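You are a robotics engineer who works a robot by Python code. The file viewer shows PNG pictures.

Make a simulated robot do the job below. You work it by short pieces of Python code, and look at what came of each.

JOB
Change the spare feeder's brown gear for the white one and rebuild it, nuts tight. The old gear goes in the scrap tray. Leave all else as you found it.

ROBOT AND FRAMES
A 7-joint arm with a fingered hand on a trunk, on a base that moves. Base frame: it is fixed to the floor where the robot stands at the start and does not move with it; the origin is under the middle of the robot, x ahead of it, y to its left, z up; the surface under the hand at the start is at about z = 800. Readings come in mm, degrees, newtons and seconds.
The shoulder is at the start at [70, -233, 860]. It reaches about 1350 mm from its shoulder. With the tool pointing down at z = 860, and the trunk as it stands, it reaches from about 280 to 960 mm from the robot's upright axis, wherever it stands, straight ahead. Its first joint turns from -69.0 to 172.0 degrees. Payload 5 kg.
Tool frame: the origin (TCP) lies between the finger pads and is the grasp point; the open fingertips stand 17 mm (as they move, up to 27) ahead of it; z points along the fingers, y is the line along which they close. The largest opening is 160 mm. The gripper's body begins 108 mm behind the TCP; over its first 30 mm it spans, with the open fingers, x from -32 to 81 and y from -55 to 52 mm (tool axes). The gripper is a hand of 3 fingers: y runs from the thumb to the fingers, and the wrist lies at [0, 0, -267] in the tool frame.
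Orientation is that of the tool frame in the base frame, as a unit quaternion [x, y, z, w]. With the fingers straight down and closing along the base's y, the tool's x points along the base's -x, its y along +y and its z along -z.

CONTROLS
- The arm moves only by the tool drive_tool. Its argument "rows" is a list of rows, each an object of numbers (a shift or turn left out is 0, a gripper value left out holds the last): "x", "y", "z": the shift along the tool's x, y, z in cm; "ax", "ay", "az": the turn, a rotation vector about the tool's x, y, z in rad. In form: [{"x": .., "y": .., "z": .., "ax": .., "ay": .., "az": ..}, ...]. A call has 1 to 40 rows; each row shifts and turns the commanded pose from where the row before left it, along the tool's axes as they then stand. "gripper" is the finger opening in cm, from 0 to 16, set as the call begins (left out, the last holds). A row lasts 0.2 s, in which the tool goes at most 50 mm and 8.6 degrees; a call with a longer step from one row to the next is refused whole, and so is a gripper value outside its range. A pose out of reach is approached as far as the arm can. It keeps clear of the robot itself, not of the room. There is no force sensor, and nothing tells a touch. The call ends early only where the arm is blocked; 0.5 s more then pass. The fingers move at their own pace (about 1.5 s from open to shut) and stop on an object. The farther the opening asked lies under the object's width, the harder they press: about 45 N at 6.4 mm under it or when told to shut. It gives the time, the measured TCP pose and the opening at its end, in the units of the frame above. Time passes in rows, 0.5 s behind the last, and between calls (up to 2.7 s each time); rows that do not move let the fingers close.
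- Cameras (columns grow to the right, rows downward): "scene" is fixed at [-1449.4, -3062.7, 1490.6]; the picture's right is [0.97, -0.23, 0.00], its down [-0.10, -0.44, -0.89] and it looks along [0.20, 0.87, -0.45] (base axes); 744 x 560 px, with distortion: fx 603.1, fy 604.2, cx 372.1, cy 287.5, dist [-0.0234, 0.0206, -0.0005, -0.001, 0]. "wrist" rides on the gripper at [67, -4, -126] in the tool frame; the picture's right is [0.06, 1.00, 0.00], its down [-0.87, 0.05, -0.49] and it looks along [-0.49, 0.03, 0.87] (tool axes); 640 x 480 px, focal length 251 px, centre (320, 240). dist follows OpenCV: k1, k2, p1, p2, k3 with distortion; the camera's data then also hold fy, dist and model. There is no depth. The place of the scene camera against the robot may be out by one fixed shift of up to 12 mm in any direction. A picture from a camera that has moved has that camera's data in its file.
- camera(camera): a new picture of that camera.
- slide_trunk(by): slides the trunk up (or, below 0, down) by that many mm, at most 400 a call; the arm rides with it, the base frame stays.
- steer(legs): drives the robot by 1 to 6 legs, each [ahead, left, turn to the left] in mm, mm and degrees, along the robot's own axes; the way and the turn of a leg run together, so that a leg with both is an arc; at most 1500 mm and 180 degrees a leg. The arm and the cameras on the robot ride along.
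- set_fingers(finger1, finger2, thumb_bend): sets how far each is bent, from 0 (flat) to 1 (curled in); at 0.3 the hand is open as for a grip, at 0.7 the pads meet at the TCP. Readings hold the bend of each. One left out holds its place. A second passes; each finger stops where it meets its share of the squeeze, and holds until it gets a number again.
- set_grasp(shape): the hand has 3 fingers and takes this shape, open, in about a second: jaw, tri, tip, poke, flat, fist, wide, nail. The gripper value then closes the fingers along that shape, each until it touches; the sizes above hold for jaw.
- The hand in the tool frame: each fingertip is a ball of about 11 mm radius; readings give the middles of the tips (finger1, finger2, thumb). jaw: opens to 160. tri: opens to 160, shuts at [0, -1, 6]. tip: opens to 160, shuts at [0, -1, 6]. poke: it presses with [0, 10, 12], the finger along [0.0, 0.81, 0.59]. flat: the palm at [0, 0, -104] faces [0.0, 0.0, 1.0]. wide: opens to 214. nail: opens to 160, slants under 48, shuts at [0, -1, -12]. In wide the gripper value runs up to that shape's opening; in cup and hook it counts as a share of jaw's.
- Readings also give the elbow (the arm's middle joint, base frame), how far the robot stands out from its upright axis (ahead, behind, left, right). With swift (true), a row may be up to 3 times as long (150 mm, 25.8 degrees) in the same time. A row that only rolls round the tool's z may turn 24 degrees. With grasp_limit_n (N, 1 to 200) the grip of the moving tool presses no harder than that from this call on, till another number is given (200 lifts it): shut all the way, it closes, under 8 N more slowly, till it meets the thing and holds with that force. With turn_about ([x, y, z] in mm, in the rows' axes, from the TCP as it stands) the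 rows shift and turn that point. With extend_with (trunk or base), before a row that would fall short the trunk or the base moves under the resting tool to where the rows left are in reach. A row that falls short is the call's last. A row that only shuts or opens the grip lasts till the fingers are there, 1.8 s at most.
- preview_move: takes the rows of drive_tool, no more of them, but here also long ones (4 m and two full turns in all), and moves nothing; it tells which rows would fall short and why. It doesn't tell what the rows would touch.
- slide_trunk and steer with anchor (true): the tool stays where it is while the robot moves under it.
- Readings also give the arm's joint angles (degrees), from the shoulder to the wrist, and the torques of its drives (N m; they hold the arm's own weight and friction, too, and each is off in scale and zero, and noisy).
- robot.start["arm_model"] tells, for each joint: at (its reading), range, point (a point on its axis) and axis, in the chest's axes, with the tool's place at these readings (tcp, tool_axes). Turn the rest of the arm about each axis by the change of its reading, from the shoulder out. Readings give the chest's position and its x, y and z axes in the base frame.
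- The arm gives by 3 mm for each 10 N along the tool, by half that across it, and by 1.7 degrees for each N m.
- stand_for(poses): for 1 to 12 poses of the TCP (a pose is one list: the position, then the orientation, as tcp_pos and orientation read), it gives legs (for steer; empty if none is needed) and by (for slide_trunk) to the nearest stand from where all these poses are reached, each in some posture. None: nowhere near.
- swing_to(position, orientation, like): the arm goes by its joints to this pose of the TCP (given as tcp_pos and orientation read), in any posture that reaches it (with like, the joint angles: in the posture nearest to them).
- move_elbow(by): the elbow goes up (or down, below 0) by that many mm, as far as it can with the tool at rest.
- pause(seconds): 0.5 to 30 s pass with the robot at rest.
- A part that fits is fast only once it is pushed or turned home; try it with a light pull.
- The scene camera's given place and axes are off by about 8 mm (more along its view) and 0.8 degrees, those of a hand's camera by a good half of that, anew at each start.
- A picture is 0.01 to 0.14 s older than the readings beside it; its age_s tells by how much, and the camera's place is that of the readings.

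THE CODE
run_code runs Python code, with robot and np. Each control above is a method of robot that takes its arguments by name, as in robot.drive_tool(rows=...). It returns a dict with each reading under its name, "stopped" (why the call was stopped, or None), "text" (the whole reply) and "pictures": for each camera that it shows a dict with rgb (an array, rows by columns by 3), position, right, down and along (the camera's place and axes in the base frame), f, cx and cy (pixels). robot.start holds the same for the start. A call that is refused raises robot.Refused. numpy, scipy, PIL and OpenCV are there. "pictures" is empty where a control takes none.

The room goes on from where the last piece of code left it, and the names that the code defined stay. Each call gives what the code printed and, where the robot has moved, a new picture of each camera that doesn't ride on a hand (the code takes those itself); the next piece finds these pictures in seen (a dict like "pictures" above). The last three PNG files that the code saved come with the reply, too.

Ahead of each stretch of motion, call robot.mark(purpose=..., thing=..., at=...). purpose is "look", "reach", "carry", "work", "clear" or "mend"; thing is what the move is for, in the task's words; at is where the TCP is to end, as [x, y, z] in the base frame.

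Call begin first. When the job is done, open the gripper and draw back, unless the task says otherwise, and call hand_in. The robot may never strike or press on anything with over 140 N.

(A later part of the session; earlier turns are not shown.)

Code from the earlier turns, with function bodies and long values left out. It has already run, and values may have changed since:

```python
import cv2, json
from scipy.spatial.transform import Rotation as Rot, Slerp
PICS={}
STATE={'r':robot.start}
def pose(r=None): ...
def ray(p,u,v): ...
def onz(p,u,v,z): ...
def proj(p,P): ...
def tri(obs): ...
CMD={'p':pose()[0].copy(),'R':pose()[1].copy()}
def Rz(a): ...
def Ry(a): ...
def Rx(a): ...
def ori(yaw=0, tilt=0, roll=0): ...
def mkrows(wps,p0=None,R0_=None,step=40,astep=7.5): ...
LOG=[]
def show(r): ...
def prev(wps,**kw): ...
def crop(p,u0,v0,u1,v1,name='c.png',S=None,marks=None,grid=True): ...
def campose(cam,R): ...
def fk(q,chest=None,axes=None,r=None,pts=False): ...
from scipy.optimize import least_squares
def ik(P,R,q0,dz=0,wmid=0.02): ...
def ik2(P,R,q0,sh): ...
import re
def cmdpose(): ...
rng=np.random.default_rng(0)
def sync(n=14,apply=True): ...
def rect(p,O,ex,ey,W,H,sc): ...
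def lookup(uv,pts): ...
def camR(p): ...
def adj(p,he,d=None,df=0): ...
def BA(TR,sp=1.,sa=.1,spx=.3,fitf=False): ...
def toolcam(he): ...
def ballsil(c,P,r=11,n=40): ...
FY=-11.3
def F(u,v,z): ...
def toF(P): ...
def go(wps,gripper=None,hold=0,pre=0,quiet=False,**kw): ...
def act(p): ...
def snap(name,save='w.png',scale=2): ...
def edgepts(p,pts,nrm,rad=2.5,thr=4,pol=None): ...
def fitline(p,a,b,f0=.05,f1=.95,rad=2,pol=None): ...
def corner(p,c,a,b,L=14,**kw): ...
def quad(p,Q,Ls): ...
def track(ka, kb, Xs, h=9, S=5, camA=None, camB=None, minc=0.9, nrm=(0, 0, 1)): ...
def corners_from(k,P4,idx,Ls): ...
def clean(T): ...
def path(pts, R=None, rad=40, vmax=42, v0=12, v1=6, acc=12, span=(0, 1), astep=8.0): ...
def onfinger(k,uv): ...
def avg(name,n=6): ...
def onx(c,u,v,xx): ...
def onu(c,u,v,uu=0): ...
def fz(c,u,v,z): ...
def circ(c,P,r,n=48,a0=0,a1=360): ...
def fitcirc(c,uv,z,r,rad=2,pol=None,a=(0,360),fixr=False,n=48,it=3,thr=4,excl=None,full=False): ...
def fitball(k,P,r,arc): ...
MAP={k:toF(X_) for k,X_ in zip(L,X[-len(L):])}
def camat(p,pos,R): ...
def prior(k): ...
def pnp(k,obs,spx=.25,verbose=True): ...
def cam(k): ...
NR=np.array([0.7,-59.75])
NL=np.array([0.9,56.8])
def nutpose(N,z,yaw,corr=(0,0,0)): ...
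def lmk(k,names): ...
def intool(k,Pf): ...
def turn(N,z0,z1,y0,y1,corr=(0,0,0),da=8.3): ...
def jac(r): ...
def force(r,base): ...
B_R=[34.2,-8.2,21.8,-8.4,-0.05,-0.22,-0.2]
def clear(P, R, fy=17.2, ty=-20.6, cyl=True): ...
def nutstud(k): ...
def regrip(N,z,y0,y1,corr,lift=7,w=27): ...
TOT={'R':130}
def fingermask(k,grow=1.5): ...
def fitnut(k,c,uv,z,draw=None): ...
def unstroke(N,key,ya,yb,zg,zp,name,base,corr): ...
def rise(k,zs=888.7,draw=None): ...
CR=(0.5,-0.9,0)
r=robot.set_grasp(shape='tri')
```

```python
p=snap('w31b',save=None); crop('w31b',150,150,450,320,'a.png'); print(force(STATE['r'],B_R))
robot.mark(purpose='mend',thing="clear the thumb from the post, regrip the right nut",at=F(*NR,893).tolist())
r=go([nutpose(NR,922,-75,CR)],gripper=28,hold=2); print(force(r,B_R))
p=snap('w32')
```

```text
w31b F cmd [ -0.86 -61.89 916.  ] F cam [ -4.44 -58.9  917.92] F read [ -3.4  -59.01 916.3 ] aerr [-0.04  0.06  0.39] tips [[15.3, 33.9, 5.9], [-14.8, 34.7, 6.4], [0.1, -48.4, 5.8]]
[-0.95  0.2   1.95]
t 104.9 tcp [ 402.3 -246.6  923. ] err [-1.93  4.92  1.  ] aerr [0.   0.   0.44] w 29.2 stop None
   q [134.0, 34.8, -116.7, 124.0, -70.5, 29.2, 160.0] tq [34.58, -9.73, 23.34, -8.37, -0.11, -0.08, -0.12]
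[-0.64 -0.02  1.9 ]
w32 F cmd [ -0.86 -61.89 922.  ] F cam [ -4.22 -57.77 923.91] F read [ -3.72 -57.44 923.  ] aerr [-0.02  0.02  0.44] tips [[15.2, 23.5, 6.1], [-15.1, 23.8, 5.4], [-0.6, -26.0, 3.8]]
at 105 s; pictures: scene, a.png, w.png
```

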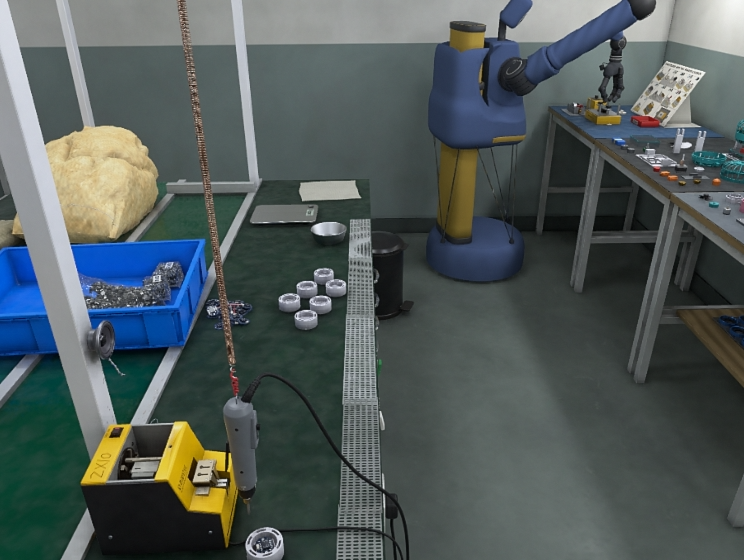

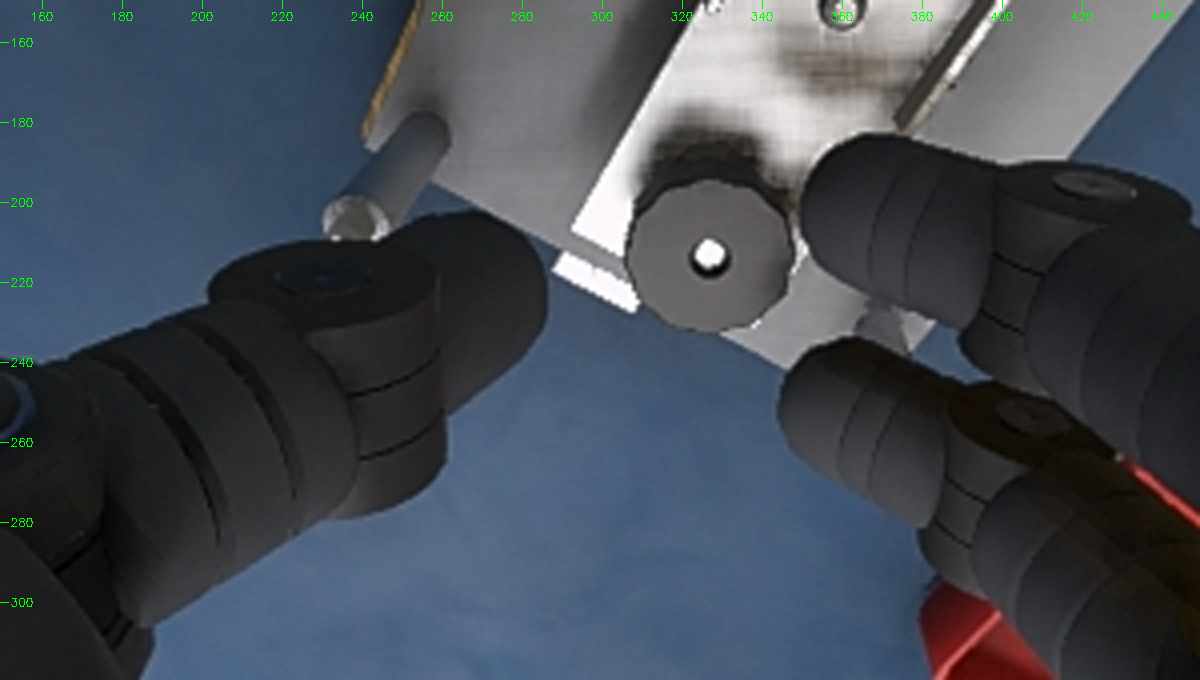

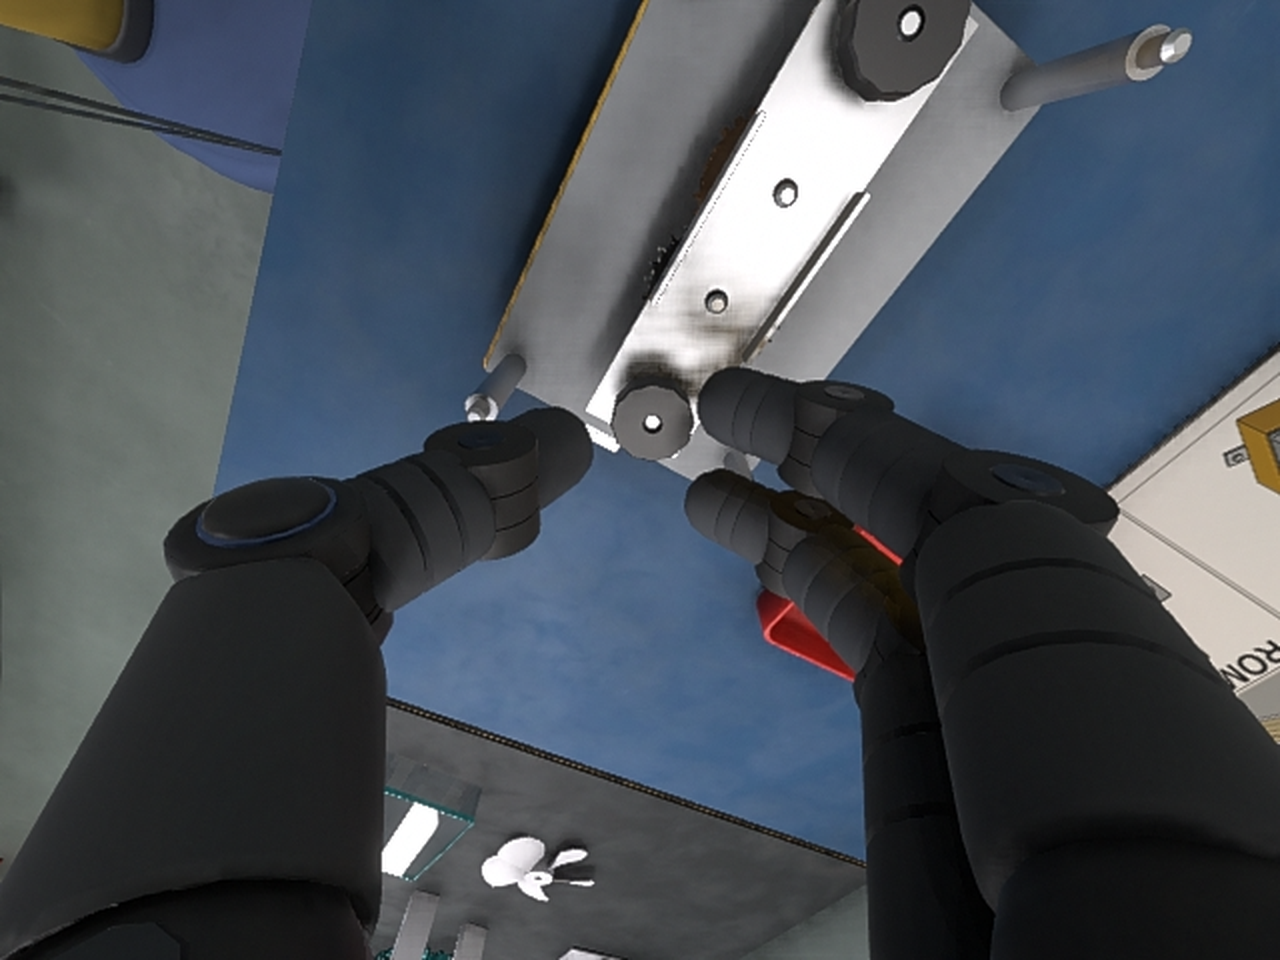

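```python
sync(n=24,apply=False)
for l in LOG[-16:]: print(l['clock'],l['chest position'],l['chest axes'][0],l['chest axes'][1][2],l['robot x, y, heading'],l['trunk travel left (down, up)'])
```

```text
cmd [ 402.1  -247.98  922.58] vs mine [-2.12  3.54  0.58] [-0.04 -0.    0.24] meas-cmd [0.2  1.38 0.42] [0.04 0.   0.2 ] rms 0.28
51.8 [-202.4, -103.5, 1058.5] [1.0, -0.0073, -0.0036] 0.0037 [-207.2, -100.9, -0.5] [-450.0, 490.0]
53.7 [-201.2, -103.8, 1059.3] [1.0, -0.0072, -0.0045] 0.0036 [-207.2, -100.9, -0.5] [-450.0, 490.0]
56.9 [-201.3, -103.8, 1058.9] [1.0, -0.0072, -0.0044] 0.0036 [-207.2, -100.9, -0.5] [-450.0, 490.0]
60.7 [-201.1, -104.9, 1059.4] [1.0, -0.0072, -0.0039] 0.0036 [-207.2, -100.9, -0.5] [-450.0, 490.0]
65.2 [-199.8, -105.4, 1058.9] [1.0, -0.0071, -0.0045] 0.0039 [-207.2, -100.9, -0.5] [-450.0, 490.0]
69.1 [-202.1, -103.6, 1058.9] [1.0, -0.0073, -0.0039] 0.0036 [-207.2, -100.9, -0.5] [-450.0, 490.0]
73.4 [-201.8, -104.2, 1058.9] [1.0, -0.0073, -0.0041] 0.0044 [-207.2, -100.9, -0.5] [-450.0, 490.0]
77.3 [-202.1, -104.9, 1059.4] [1.0, -0.0072, -0.0037] 0.0037 [-207.2, -100.9, -0.5] [-450.0, 490.0]
81.5 [-201.1, -104.2, 1060.0] [1.0, -0.0074, -0.0048] 0.0043 [-207.2, -100.9, -0.5] [-450.0, 490.0]
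85.4 [-201.8, -104.7, 1059.5] [1.0, -0.0072, -0.0038] 0.0037 [-207.2, -100.9, -0.5] [-450.0, 490.0]
89.6 [-202.0, -106.9, 1059.8] [1.0, -0.0072, -0.0043] 0.0048 [-207.2, -100.9, -0.5] [-450.0, 490.0]
93.2 [-201.8, -104.1, 1060.2] [1.0, -0.0072, -0.0039] 0.0036 [-207.2, -100.9, -0.5] [-450.0, 490.0]
97.6 [-202.2, -106.4, 1060.2] [1.0, -0.0072, -0.004] 0.0054 [-207.2, -100.9, -0.5] [-450.0, 490.0]
100.0 [-202.8, -104.9, 1060.7] [1.0, -0.0072, -0.0037] 0.0035 [-207.2, -100.9, -0.5] [-450.0, 490.0]
102.7 [-202.7, -105.0, 1060.3] [1.0, -0.0072, -0.0038] 0.0035 [-207.2, -100.9, -0.5] [-450.0, 490.0]
104.9 [-202.7, -105.0, 1060.3] [1.0, -0.0072, -0.0038] 0.0036 [-207.2, -100.9, -0.5] [-450.0, 490.0]
at 105 s; pictures: scene
```

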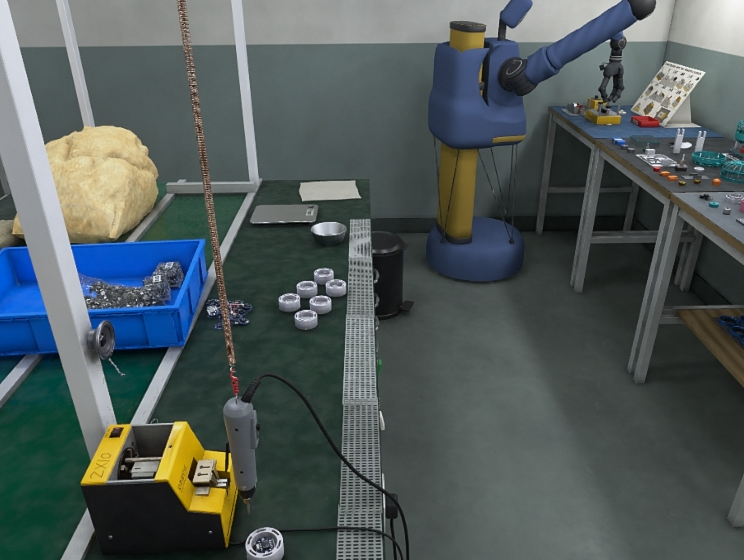

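```python
print(robot.preview_move(rows=[dict(x=0.004)]*40+[])['text']); print(robot.preview_move(rows=[dict(x=0)])['text']); print(robot.preview_move(rows=[dict(x=0.16)])['text'])
import time
def sync(n=16,apply=True,quiet=False):
    obs=[]
    for i in range(n):
        d=rng.uniform(-3,3,3); a=Rot.random(random_state=rng).as_rotvec()
        if i%4==0: d=d*30
        t=robot.preview_move(rows=[dict(x=round(d[0],2),y=round(d[1],2),z=round(d[2],2),ax=round(a[0],2),ay=round(a[1],2),az=round(a[2],2))])['text']
        obs.append((d.round(2)*10,Rot.from_rotvec(a.round(2)).as_matrix(),np.array(json.loads(re.search(r'base frame\): (\[\[.*\]\])',t).group(1)))))
    pm,Rm=pose(); t0=np.array(STATE['r']['fingertips'])
    def f(x):
        R=Rot.from_rotvec(x[3:6]).as_matrix()@Rm; tp=t0+x[6:].reshape(3,3)
        return np.concatenate([(pm+x[:3]+R@d+tp@(R@A).T-P).ravel() for d,A,P in obs]+[x[6:]*.02])
    s_=least_squares(f,np.zeros(15)); x=s_.x
    p=pm+x[:3];R=Rot.from_rotvec(x[3:6]).as_matrix()@Rm
    STATE['tips']=t0+x[6:].reshape(3,3)
    if not quiet: print('sync: cmd-mine F',(p-CMD['p'])@Rz(FY),np.degrees(Rot.from_matrix(R@CMD['R'].T).as_rotvec()),'tips',STATE['tips'].round(1).tolist(),'rms',s_.fun.std().round(2))
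    if apply: CMD['p'],CMD['R']=p,R
t0=time.time();sync();print(time.time()-t0);sync()
```

```text
every row is in reach
fingertips at the last pose, as now bent (base frame): [[421.0, -227.0, 917.0], [429.0, -256.0, 917.0], [377.0, -255.0, 919.0]]
every row is in reach
fingertips at the last pose, as now bent (base frame): [[421.0, -227.0, 917.0], [429.0, -256.0, 917.0], [377.0, -255.0, 919.0]]
every row is in reach
fingertips at the last pose, as now bent (base frame): [[421.0, -226.0, 917.0], [429.0, -255.0, 917.0], [377.0, -253.0, 919.0]]
sync: cmd-mine F [-2.8   3.08  0.87] [-0.03 -0.    0.22] tips [[15.1, 24.0, 6.0], [-14.9, 24.0, 5.9], [-0.0, -26.0, 4.1]] rms 0.26
5.066462993621826
sync: cmd-mine F [-0.03  0.   -0.03] [0.02 0.03 0.  ] tips [[15.0, 24.1, 6.1], [-15.0, 24.0, 6.0], [0.0, -26.0, 4.1]] rms 0.26
at 105 s; pictures: scene
```

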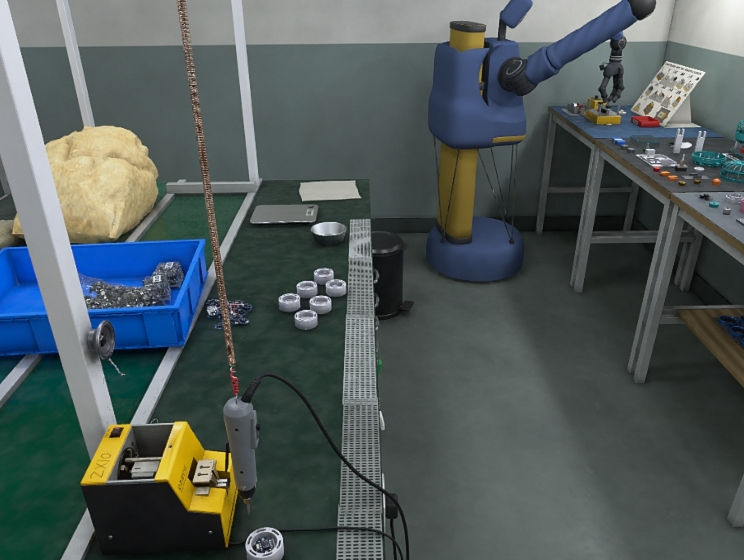

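```python
def pv(rows): return np.array(json.loads(re.search(r'base frame\): (\[\[.*\]\])',robot.preview_move(rows=rows)['text']).group(1))).mean(0)
b0=pv([dict(x=0)])
for v in(0.004,0.006,0.014,0.016,0.04): print('x',v,np.linalg.norm(pv([dict(x=v)]*40)-b0).round(1),v*400)
b1=pv([dict(x=100)])
for v in(0.00004,0.0004,0.0006,0.0014,0.004): print('az',v,np.linalg.norm(pv([dict(az=v)]*39+[dict(x=100)])-b1).round(1),round(v*39000,1))
```

```text
x 0.004 0.0 1.6
x 0.006 4.1 2.4
x 0.014 4.1 5.6000000000000005
x 0.016 8.2 6.4
x 0.04 15.8 16.0
az 4e-05 0.0 1.6
az 0.0004 13.4 15.6
az 0.0006 20.0 23.4
az 0.0014 54.1 54.6
az 0.004 155.9 156.0
at 105 s; pictures: scene
```

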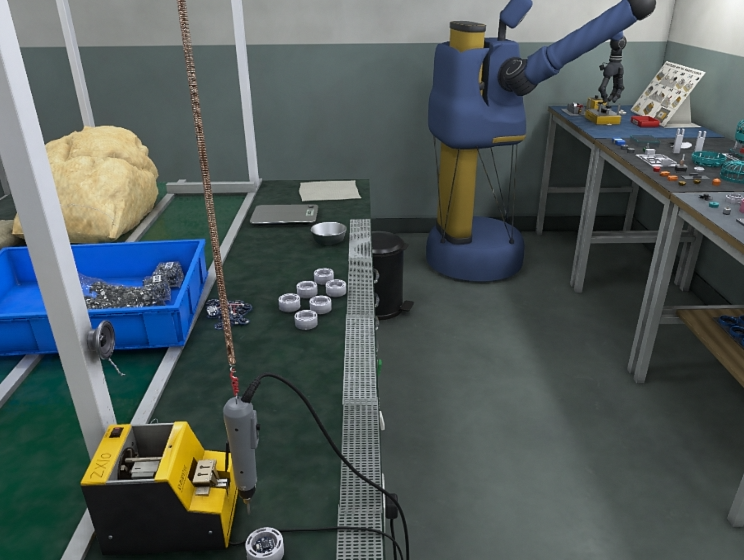

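```python
def mkrows(wps,p0=None,R0_=None,step=40,astep=7.5):
    p=CMD['p'].copy() if p0 is None else np.array(p0,float); R=CMD['R'].copy() if R0_ is None else R0_
    rows=[];pa,Ra=p.copy(),R.copy()
    for wp in wps:
        P=np.array(wp[0],float); Q=wp[1] if wp[1] is not None else Ra
        st=wp[2] if len(wp)>2 else step
        ast=wp[3] if len(wp)>3 else astep
        rv=Rot.from_matrix(Ra.T@Q).as_rotvec()
        n=int(max(1,np.ceil(np.linalg.norm(P-pa)/st-1e-6),np.ceil(np.degrees(np.linalg.norm(rv))/ast-1e-6)))
        for i in range(1,n+1):
            pt=pa+(P-pa)*i/n; Rt=Ra@Rot.from_rotvec(rv*i/n).as_matrix()
            d=(R.T@(pt-p)/10).round(2); a=np.radians(np.degrees(Rot.from_matrix(R.T@Rt).as_rotvec()).round(2))
            rows.append(dict(x=float(d[0]),y=float(d[1]),z=float(d[2]),ax=float(a[0]),ay=float(a[1]),az=float(a[2])))
            p=p+R@d*10; R=R@Rot.from_rotvec(a).as_matrix()
        pa,Ra=P,Q
    return rows,p,R
p=snap('w32',save=None);avg('w32',3)
o=lmk('w32',['studL','pinFL','nutL']);o['baseNR']=corner(PICS['w32'],(242.5,183),(300,40),(262,195),L=10);print(o['baseNR'])
c=cam('w32');P,ap,an=fitnut('w32',c,(326.3,211.5),891);o['nutRup']=proj(c,P)[0];MAP['nutRup']=np.r_[NR,891]
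pnp('w32',[(MAP[n],v) for n,v in o.items()])
```

```text
w32 F cmd [ -3.69 -58.81 922.83] F cam [ -4.22 -57.77 923.91] F read [ -3.72 -57.44 923.  ] aerr [-0.01 -0.    0.22] tips [[15.2, 23.5, 6.1], [-15.1, 23.8, 5.4], [-0.6, -26.0, 3.8]]
[78, 79, 75, 78]
   studL [454.89  12.17] [454.81  11.13] 2.07
   pinFL [589.92  22.97] [588.9   23.56] 2.27
   nutL [454.47  12.34] [455.2   11.43] 13.03
[237.81 187.75]
w32 pnp F [ -3.97 -58.06 923.17] true-cmd [-0.27  0.76  0.34] ang [ 0.21 -0.55  0.35] d [-0.09 -0.44 -0.29  0.1  -0.57  0.13] res px 3.63
at 105 s; pictures: none, as the robot has not moved
```

```python
PICS['w32'].pop('tp')
NOFF=np.array([0,2.4,0]);CR=(0.4,-0.8,0)
go([nutpose(NR,905,-75,CR),nutpose(NR,896,-75,CR),nutpose(NR,892.2,-75,CR)],gripper=27)
p=snap('w33',save=None);rise('w33');crop('w33',270,150,400,280,'b.png',S=6)
r=go(turn(NR,892.2,894.3,-75,63,CR),gripper=0,grasp_limit_n=30,pre=1); TOT['R']+=138
print('total',TOT['R'],'force',force(r,B_R))
p=snap('w34',save=None); crop('w34',270,150,400,280,'a.png',S=6); nutstud('w34');sync()
```

```text
t 105.7 tcp [ 404.  -252.   893.5] err [-0.08 -0.77  1.27] aerr [ 0.16  0.02 -0.21] w 25.8 stop None
   q [132.1, 35.0, -118.0, 124.7, -69.2, 26.4, 160.8] tq [35.65, -8.04, 23.15, -6.73, 0.0, -0.25, -0.26]
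w33 F cmd [ -1.07 -61.64 892.23] F cam [ -0.72 -59.82 894.88] F read [ -0.99 -62.4  893.5 ] aerr [-0.02  0.12 -0.07] tips [[15.0, 22.5, 5.9], [-15.4, 24.5, 7.4], [-0.3, -24.9, 5.4]]
w33 outline-stud px [0.04 1.69] rise mm 2.1 apothem 12.94 angle 20.2
t 110.0 tcp [ 408.8 -251.   894.2] err [ 0.25  0.74 -0.13] aerr [0.25 0.02 0.09] w 17.5 stop None
   q [137.2, 32.4, -125.4, 124.5, -62.3, 27.9, 23.1] tq [35.49, -8.17, 21.5, -7.21, -0.77, 0.63, -0.12]
total 1096 force [-2.87 -2.57  2.61]
w34 F cmd [  3.42 -61.25 894.33] F cam [  2.47 -59.63 894.07] F read [  3.52 -60.48 894.2 ] aerr [0.23 0.17 0.17] tips [[15.3, 17.9, 6.0], [-15.0, 18.0, 6.3], [-0.3, -19.6, 4.0]]
w34 stud [326.22 224.66] 2.02 hole [326.41 226.21] 3.52 d [0.19 1.54]
sync: cmd-mine F [ 0.05 -0.02 -0.07] [-0.01 -0.04  0.  ] tips [[14.9, 18.0, 6.0], [-15.0, 18.1, 6.1], [-0.0, -19.9, 3.9]] rms 0.28
at 110 s; pictures: scene, b.png, a.png
```

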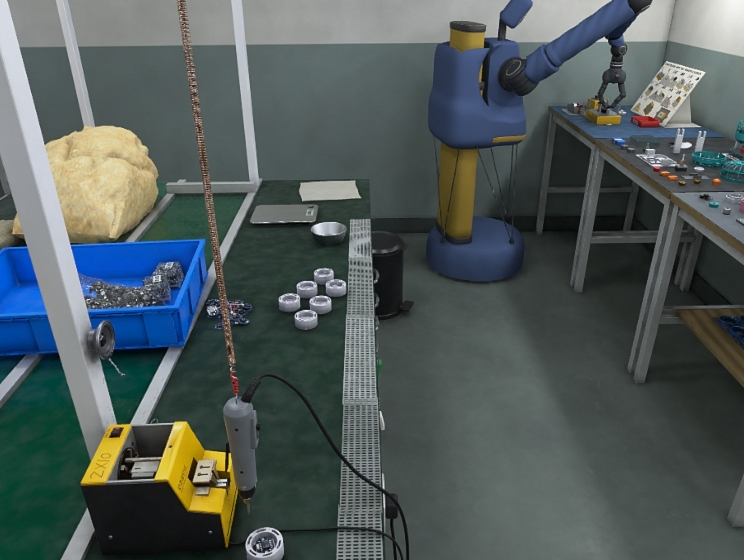

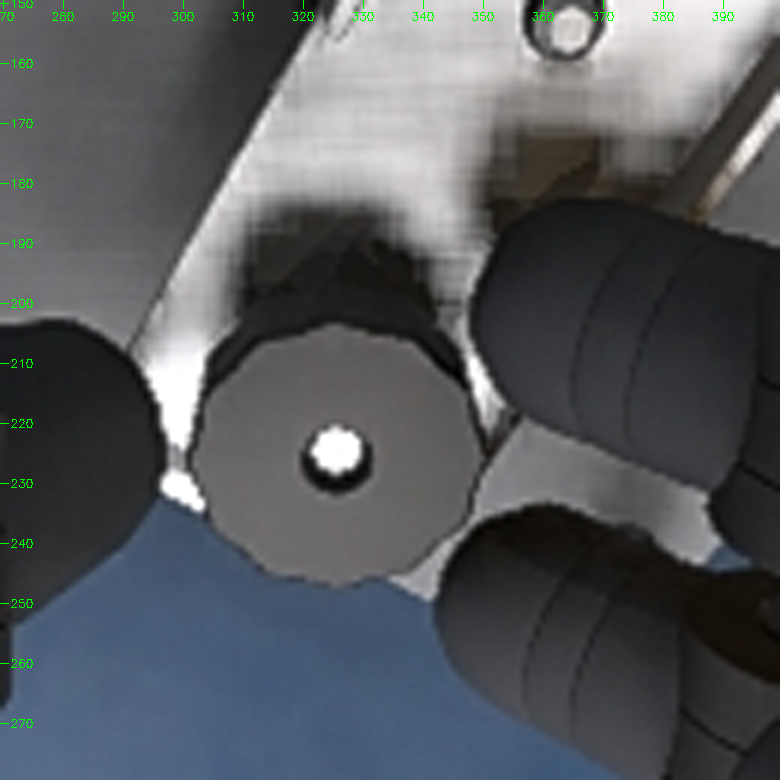

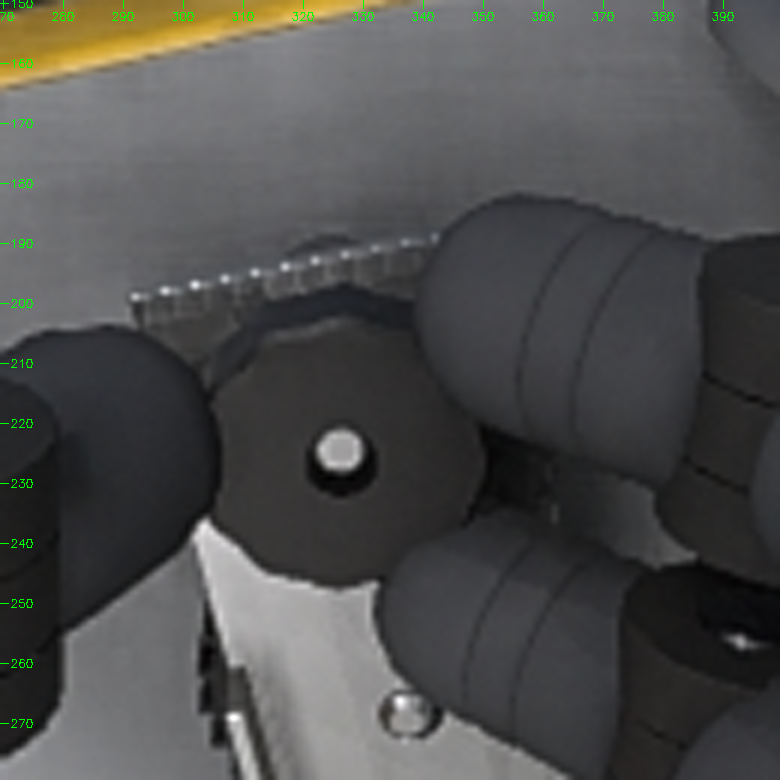

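```python
r=go([nutpose(NR,897,63,CR)]);print(force(r,B_R))
p=snap('w35',save=None); crop('w35',270,150,400,280,'a.png',S=6); nutstud('w35')
```

```text
t 110.6 tcp [ 408.7 -251.   894.6] err [ 0.15  0.63 -2.36] aerr [0.26 0.03 0.09] w 17.5 stop None
   q [137.2, 32.4, -125.4, 124.5, -62.3, 27.9, 23.2] tq [38.12, -8.1, 23.72, -7.91, -1.0, 1.16, -0.07]
[-4.74 -3.44  9.01]
w35 F cmd [  3.4  -61.15 896.96] F cam [  2.46 -59.73 894.45] F read [  3.42 -60.5  894.6 ] aerr [0.2  0.12 0.12] tips [[15.3, 17.9, 6.0], [-15.3, 17.2, 6.9], [0.2, -19.3, 4.5]]
w35 stud [326.18 224.48] 2.0 hole [326.26 225.92] 3.51 d [0.07 1.44]
at 111 s; pictures: scene, a.png
```

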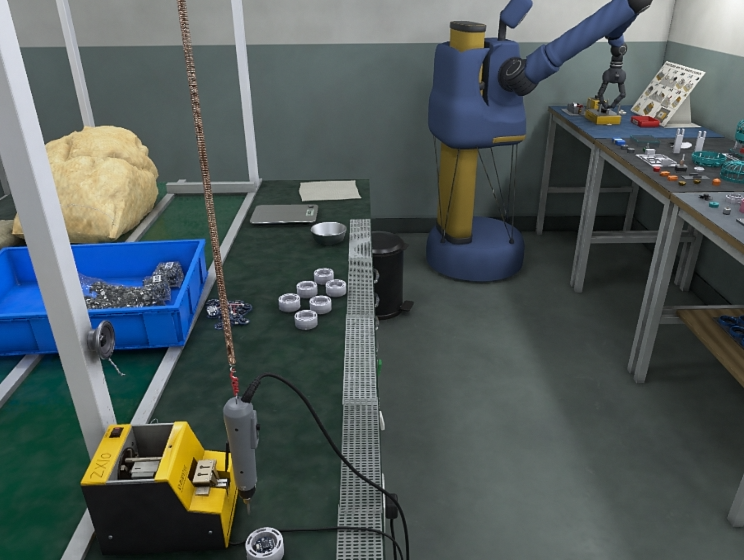

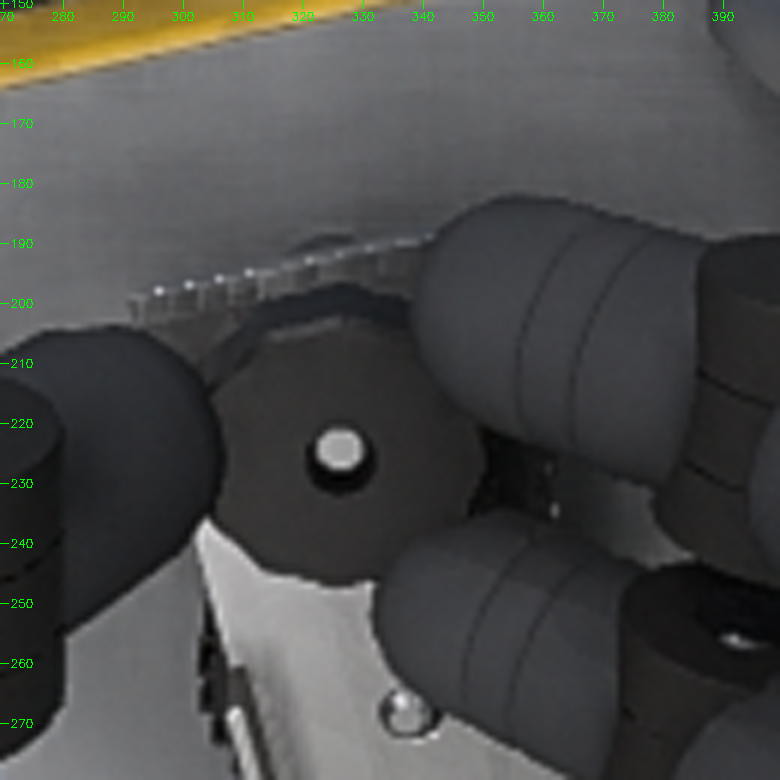

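```python
def studvis(k):
    g=cv2.cvtColor(PICS[k]['rgb'],cv2.COLOR_RGB2GRAY)[212:240,312:340].astype(float)
    return int((g>np.median(g)*1.6+10).sum())
def unstroke(N,key,ya,yb,name,base,corr,first=False,pull=3.):
    zg=889.9+TOT[key]/360*.8
    if not first: regrip(N,zg,yb,ya,corr)
    r=go(turn(N,zg,zg+pull+.3,ya,yb,corr),gripper=0,grasp_limit_n=30,pre=1,quiet=True); TOT[key]+=yb-ya
    f=force(r,base);p=snap(name,save=None); crop(name,270,150,400,280,'a.png',S=6)
    print('total',TOT[key],'force',f,'stud px',studvis(name),'t7',r['joint torques'][6])
    try: nutstud(name)
    except Exception as e: print('nofit')
    return f,studvis(name)
print([studvis(k) for k in('w21','w25','w29','w34','w35')])
CR=(0.8,-1.1,0)
f,n=unstroke(NR,'R',-75,63,'w36',B_R,CR,pull=3.6)
```

```text
[46, 46, 44, 39, 39]
w36 F cmd [  3.77 -61.52 896.26] F cam [  2.64 -58.96 894.22] F read [  3.56 -59.15 893.3 ] aerr [0.3  0.01 0.31] tips [[14.9, 19.2, 6.0], [-14.9, 14.9, 5.4], [-0.5, -19.9, 3.9]]
total 1234 force [-2.06 -5.25  7.89] stud px 40 t7 -0.01
w36 stud [324.23 227.63] 2.65 hole [326.41 224.88] 3.34 d [ 2.18 -2.75]
at 119 s; pictures: scene, a.png
```

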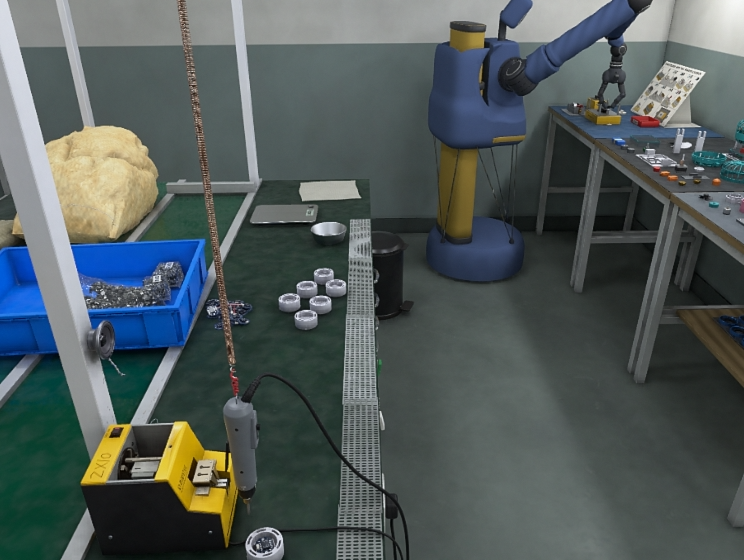

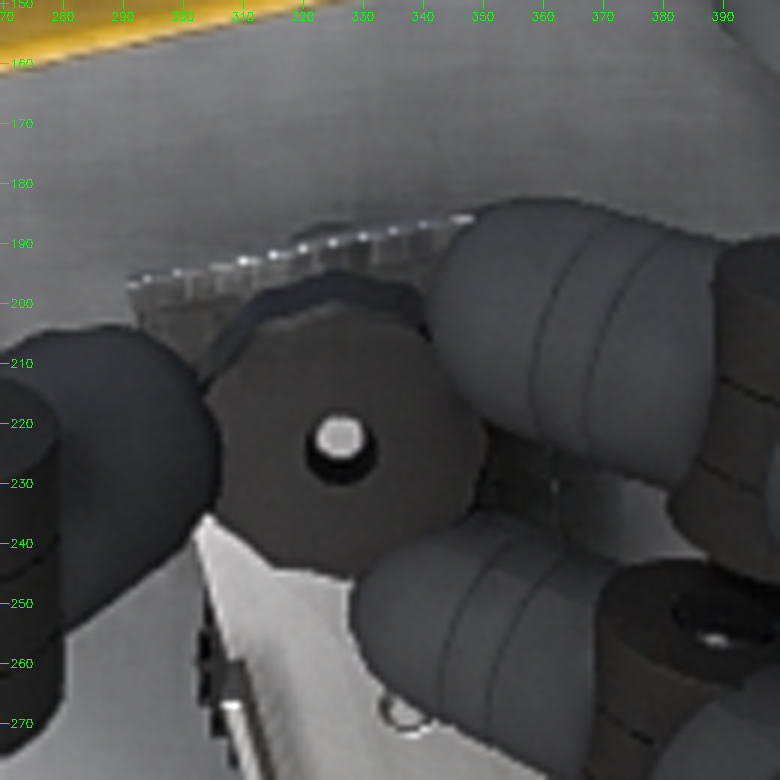

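```python
CR=(0.7,-0.4,0)
for i in range(3):
    f,n=unstroke(NR,'R',-75,63,'w37_%d'%i,B_R,CR,pull=3.6)
    if f[2]<4 or n<25 or np.hypot(*f[:2])>10: break
```

```text
w37_0 F cmd [  3.72 -60.81 896.56] F cam [  2.27 -60.42 894.89] F read [  3.85 -61.64 894.  ] aerr [0.07 0.18 0.2 ] tips [[16.2, 18.7, 5.3], [-15.1, 17.7, 5.7], [-0.9, -19.6, 4.2]]
total 1372 force [-3.98 -0.12 15.84] stud px 39 t7 -0.07
w37_0 stud [326.   225.32] 1.97 hole [326.01 226.71] 3.81 d [0.01 1.4 ]
w37_1 F cmd [  3.73 -60.85 896.86] F cam [  3.58 -59.41 900.13] F read [  4.3  -60.84 899.3 ] aerr [0.28 0.14 0.4 ] tips [[15.3, 16.7, 6.6], [-15.1, 16.7, 6.2], [-0.6, -19.9, 3.9]]
total 1510 force [ 4.28 -0.21 -0.45] stud px 0 t7 -0.12
w37_1 stud [328.6  226.84] 2.9 hole [325.84 228.45] 3.25 d [-2.75  1.61]
at 136 s; pictures: scene, a.png
```

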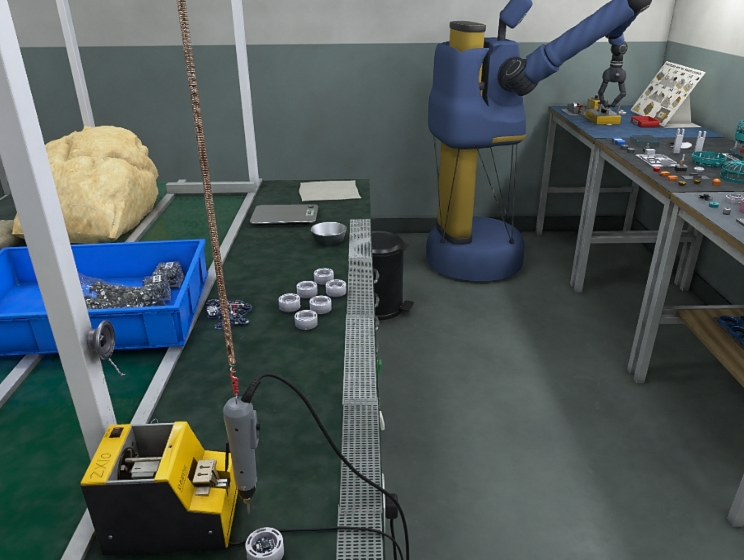

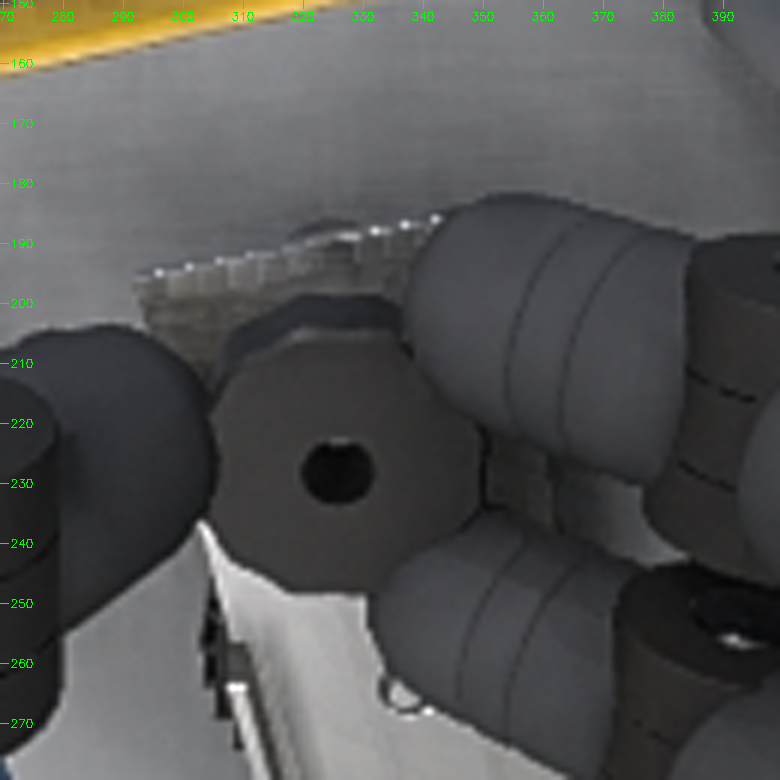

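```python
NRP=(-20,-185)
robot.mark(purpose='carry',thing="the right nut",at=F(*NRP,816).tolist())
go([nutpose(NR,902,63,CR),nutpose(NR,910,63,CR),nutpose(NR,922,63,CR)])
p=snap('w38',save='a.png')
Pn,Rn=nutpose(NRP,824,63)
go(path([Pn+[0,0,115],Pn],rad=45,v0=10)+[nutpose(NRP,818,63),nutpose(NRP,814.5,63)])
p=snap('w39')
```

```text
t 137.0 tcp [ 410.4 -250.7  922.8] err [1.46 0.7  0.84] aerr [ 0.26  0.02 -0.17] w 16.0 stop None
   q [138.7, 32.6, -124.0, 123.4, -63.9, 30.5, 22.4] tq [34.78, -9.61, 20.56, -9.76, -0.09, 0.02, -0.08]
w38 F cmd [  3.73 -60.85 921.96] F cam [  2.4  -58.64 924.59] F read [  5.03 -59.88 922.8 ] aerr [ 0.35 -0.04  0.  ] tips [[15.3, 16.7, 6.6], [-15.1, 16.7, 6.2], [-0.6, -19.9, 3.9]]
t 139.5 tcp [ 364.5 -369.5  818.7] err [1.05 0.03 4.23] aerr [ 0.   -0.   -0.07] w 16.6 stop None
   q [133.0, 47.0, -128.2, 132.1, -68.2, 17.4, 15.4] tq [27.73, -14.28, 18.71, -4.9, 0.06, -0.51, -0.06]
w39 F cmd [ -17.73 -185.6   814.47] F cam [ -17.43 -184.57  818.61] F read [ -16.7  -185.37  818.7 ] aerr [-0.02 -0.08  0.01] tips [[15.3, 16.7, 6.6], [-15.1, 16.7, 6.2], [-0.6, -19.9, 3.9]]
at 140 s; pictures: scene, a.png, w.png
```

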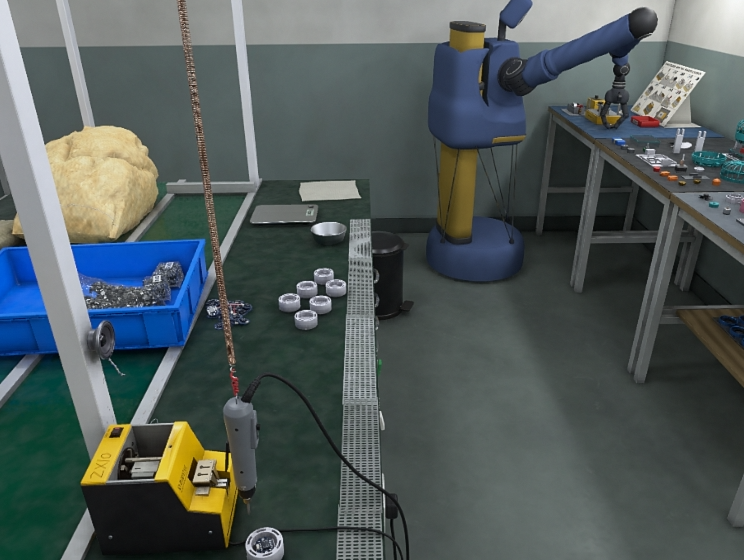

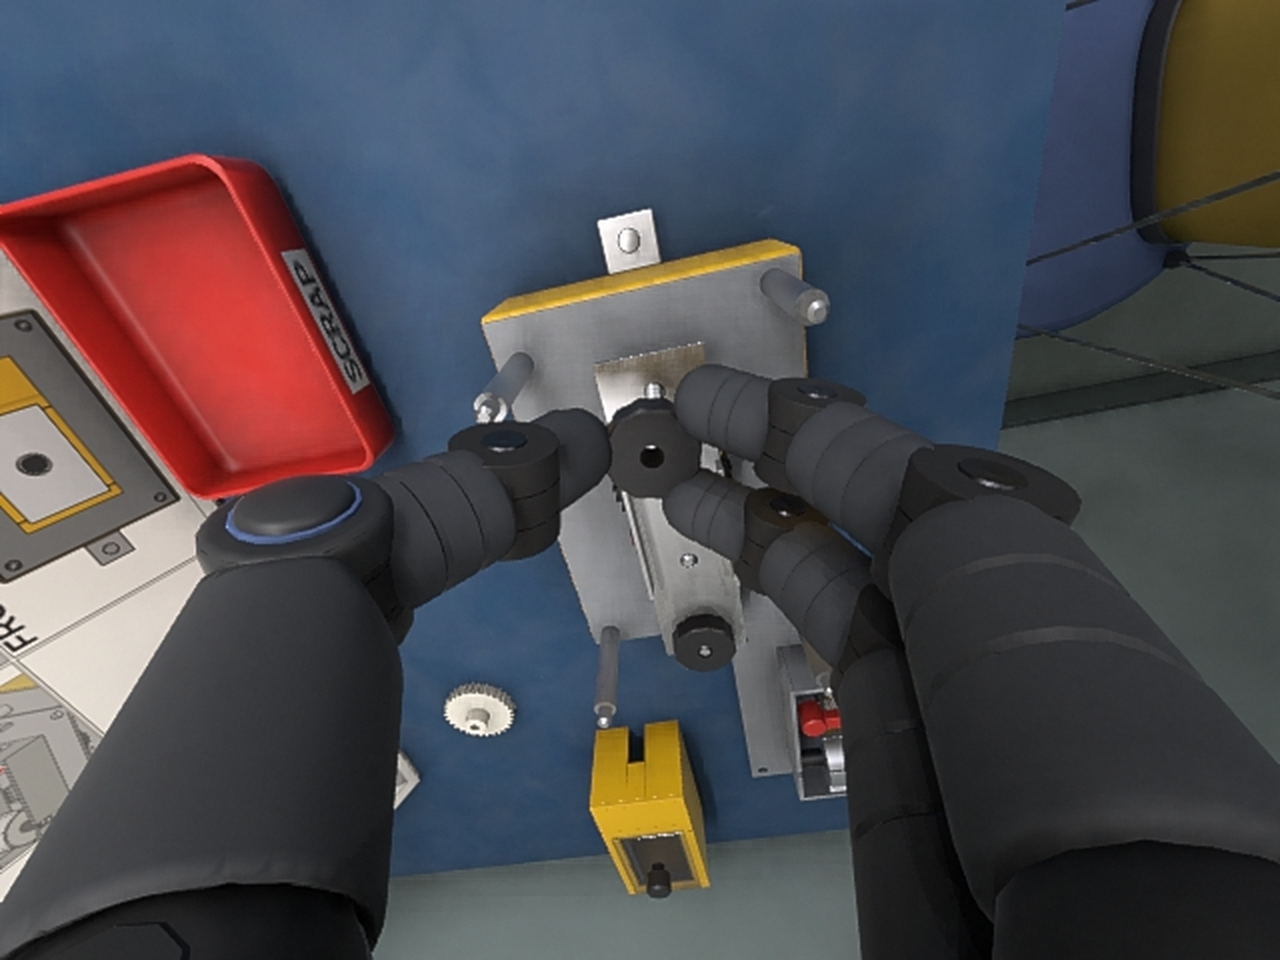

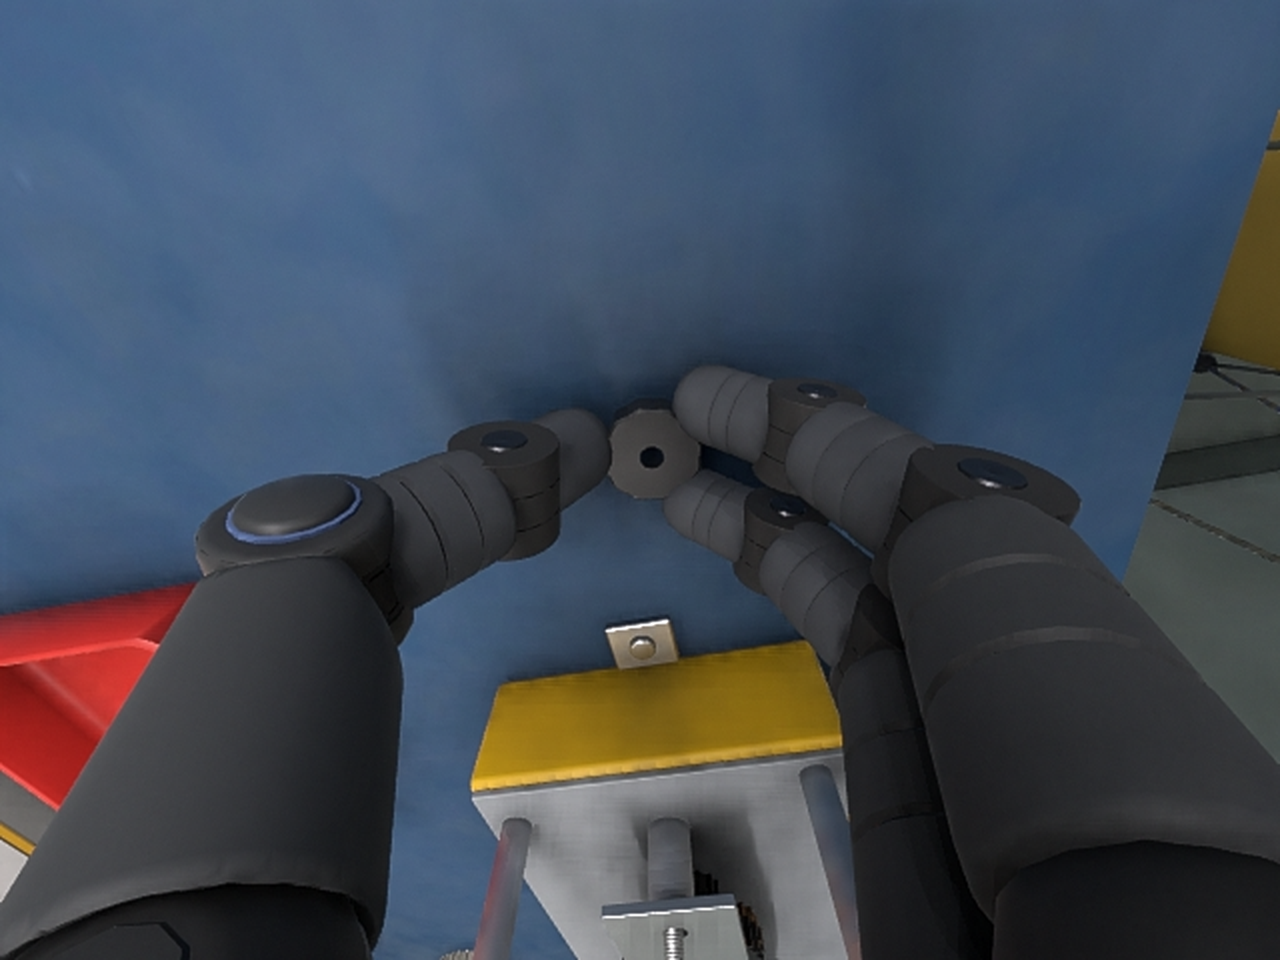

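```python
robot.mark(purpose='clear',thing="the right nut",at=F(*NRP,850).tolist())
go([nutpose(NRP,817.5,63)+(1.6,)],gripper=28,hold=1)
p=snap('w40',save=None);crop('w40',270,150,400,280,'a.png',S=6)
robot.mark(purpose='reach',thing="the left nut",at=F(*NL,891).tolist())
CL=(0.6,-0.6,0)
Pl,Rl=nutpose(NL,915,95,CL)
go(path([CMD['p']+[0,0,135],Pl+[0,0,38],Pl],R=Rl,rad=[55,35],span=(.25,.85),v1=8))
p=snap('w41')
```

```text
t 140.7 tcp [ 362.7 -369.1  818.8] err [-0.75  0.43  1.33] aerr [0.2  0.12 0.09] w 28.7 stop None
   q [133.0, 47.2, -128.1, 132.3, -68.2, 17.6, 15.5] tq [31.46, -13.77, 21.01, -5.07, -0.46, 0.08, -0.15]
w40 F cmd [ -17.73 -185.6   817.47] F cam [ -18.91 -185.66  818.68] F read [ -18.55 -185.33  818.8 ] aerr [ 0.17 -0.    0.02] tips [[15.0, 23.0, 5.3], [-14.8, 21.8, 6.6], [0.0, -26.3, 4.5]]
t 143.6 tcp [ 431.5 -135.2  915.5] err [-0.59  0.75  0.54] aerr [-0.09  0.23 -0.06] w 29.1 stop None
   q [132.6, 22.4, -117.0, 116.9, -64.1, 30.7, -3.2] tq [37.75, -3.38, 22.48, -9.08, 0.01, -0.12, -0.07]
w41 F cmd [  3.82  56.9  914.96] F cam [  2.79  57.39 916.23] F read [  3.09  57.52 915.5 ] aerr [ 0.09  0.16 -0.  ] tips [[15.0, 24.2, 6.0], [-15.3, 25.7, 5.8], [0.5, -26.3, 5.1]]
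at 144 s; pictures: scene, a.png, w.png
```

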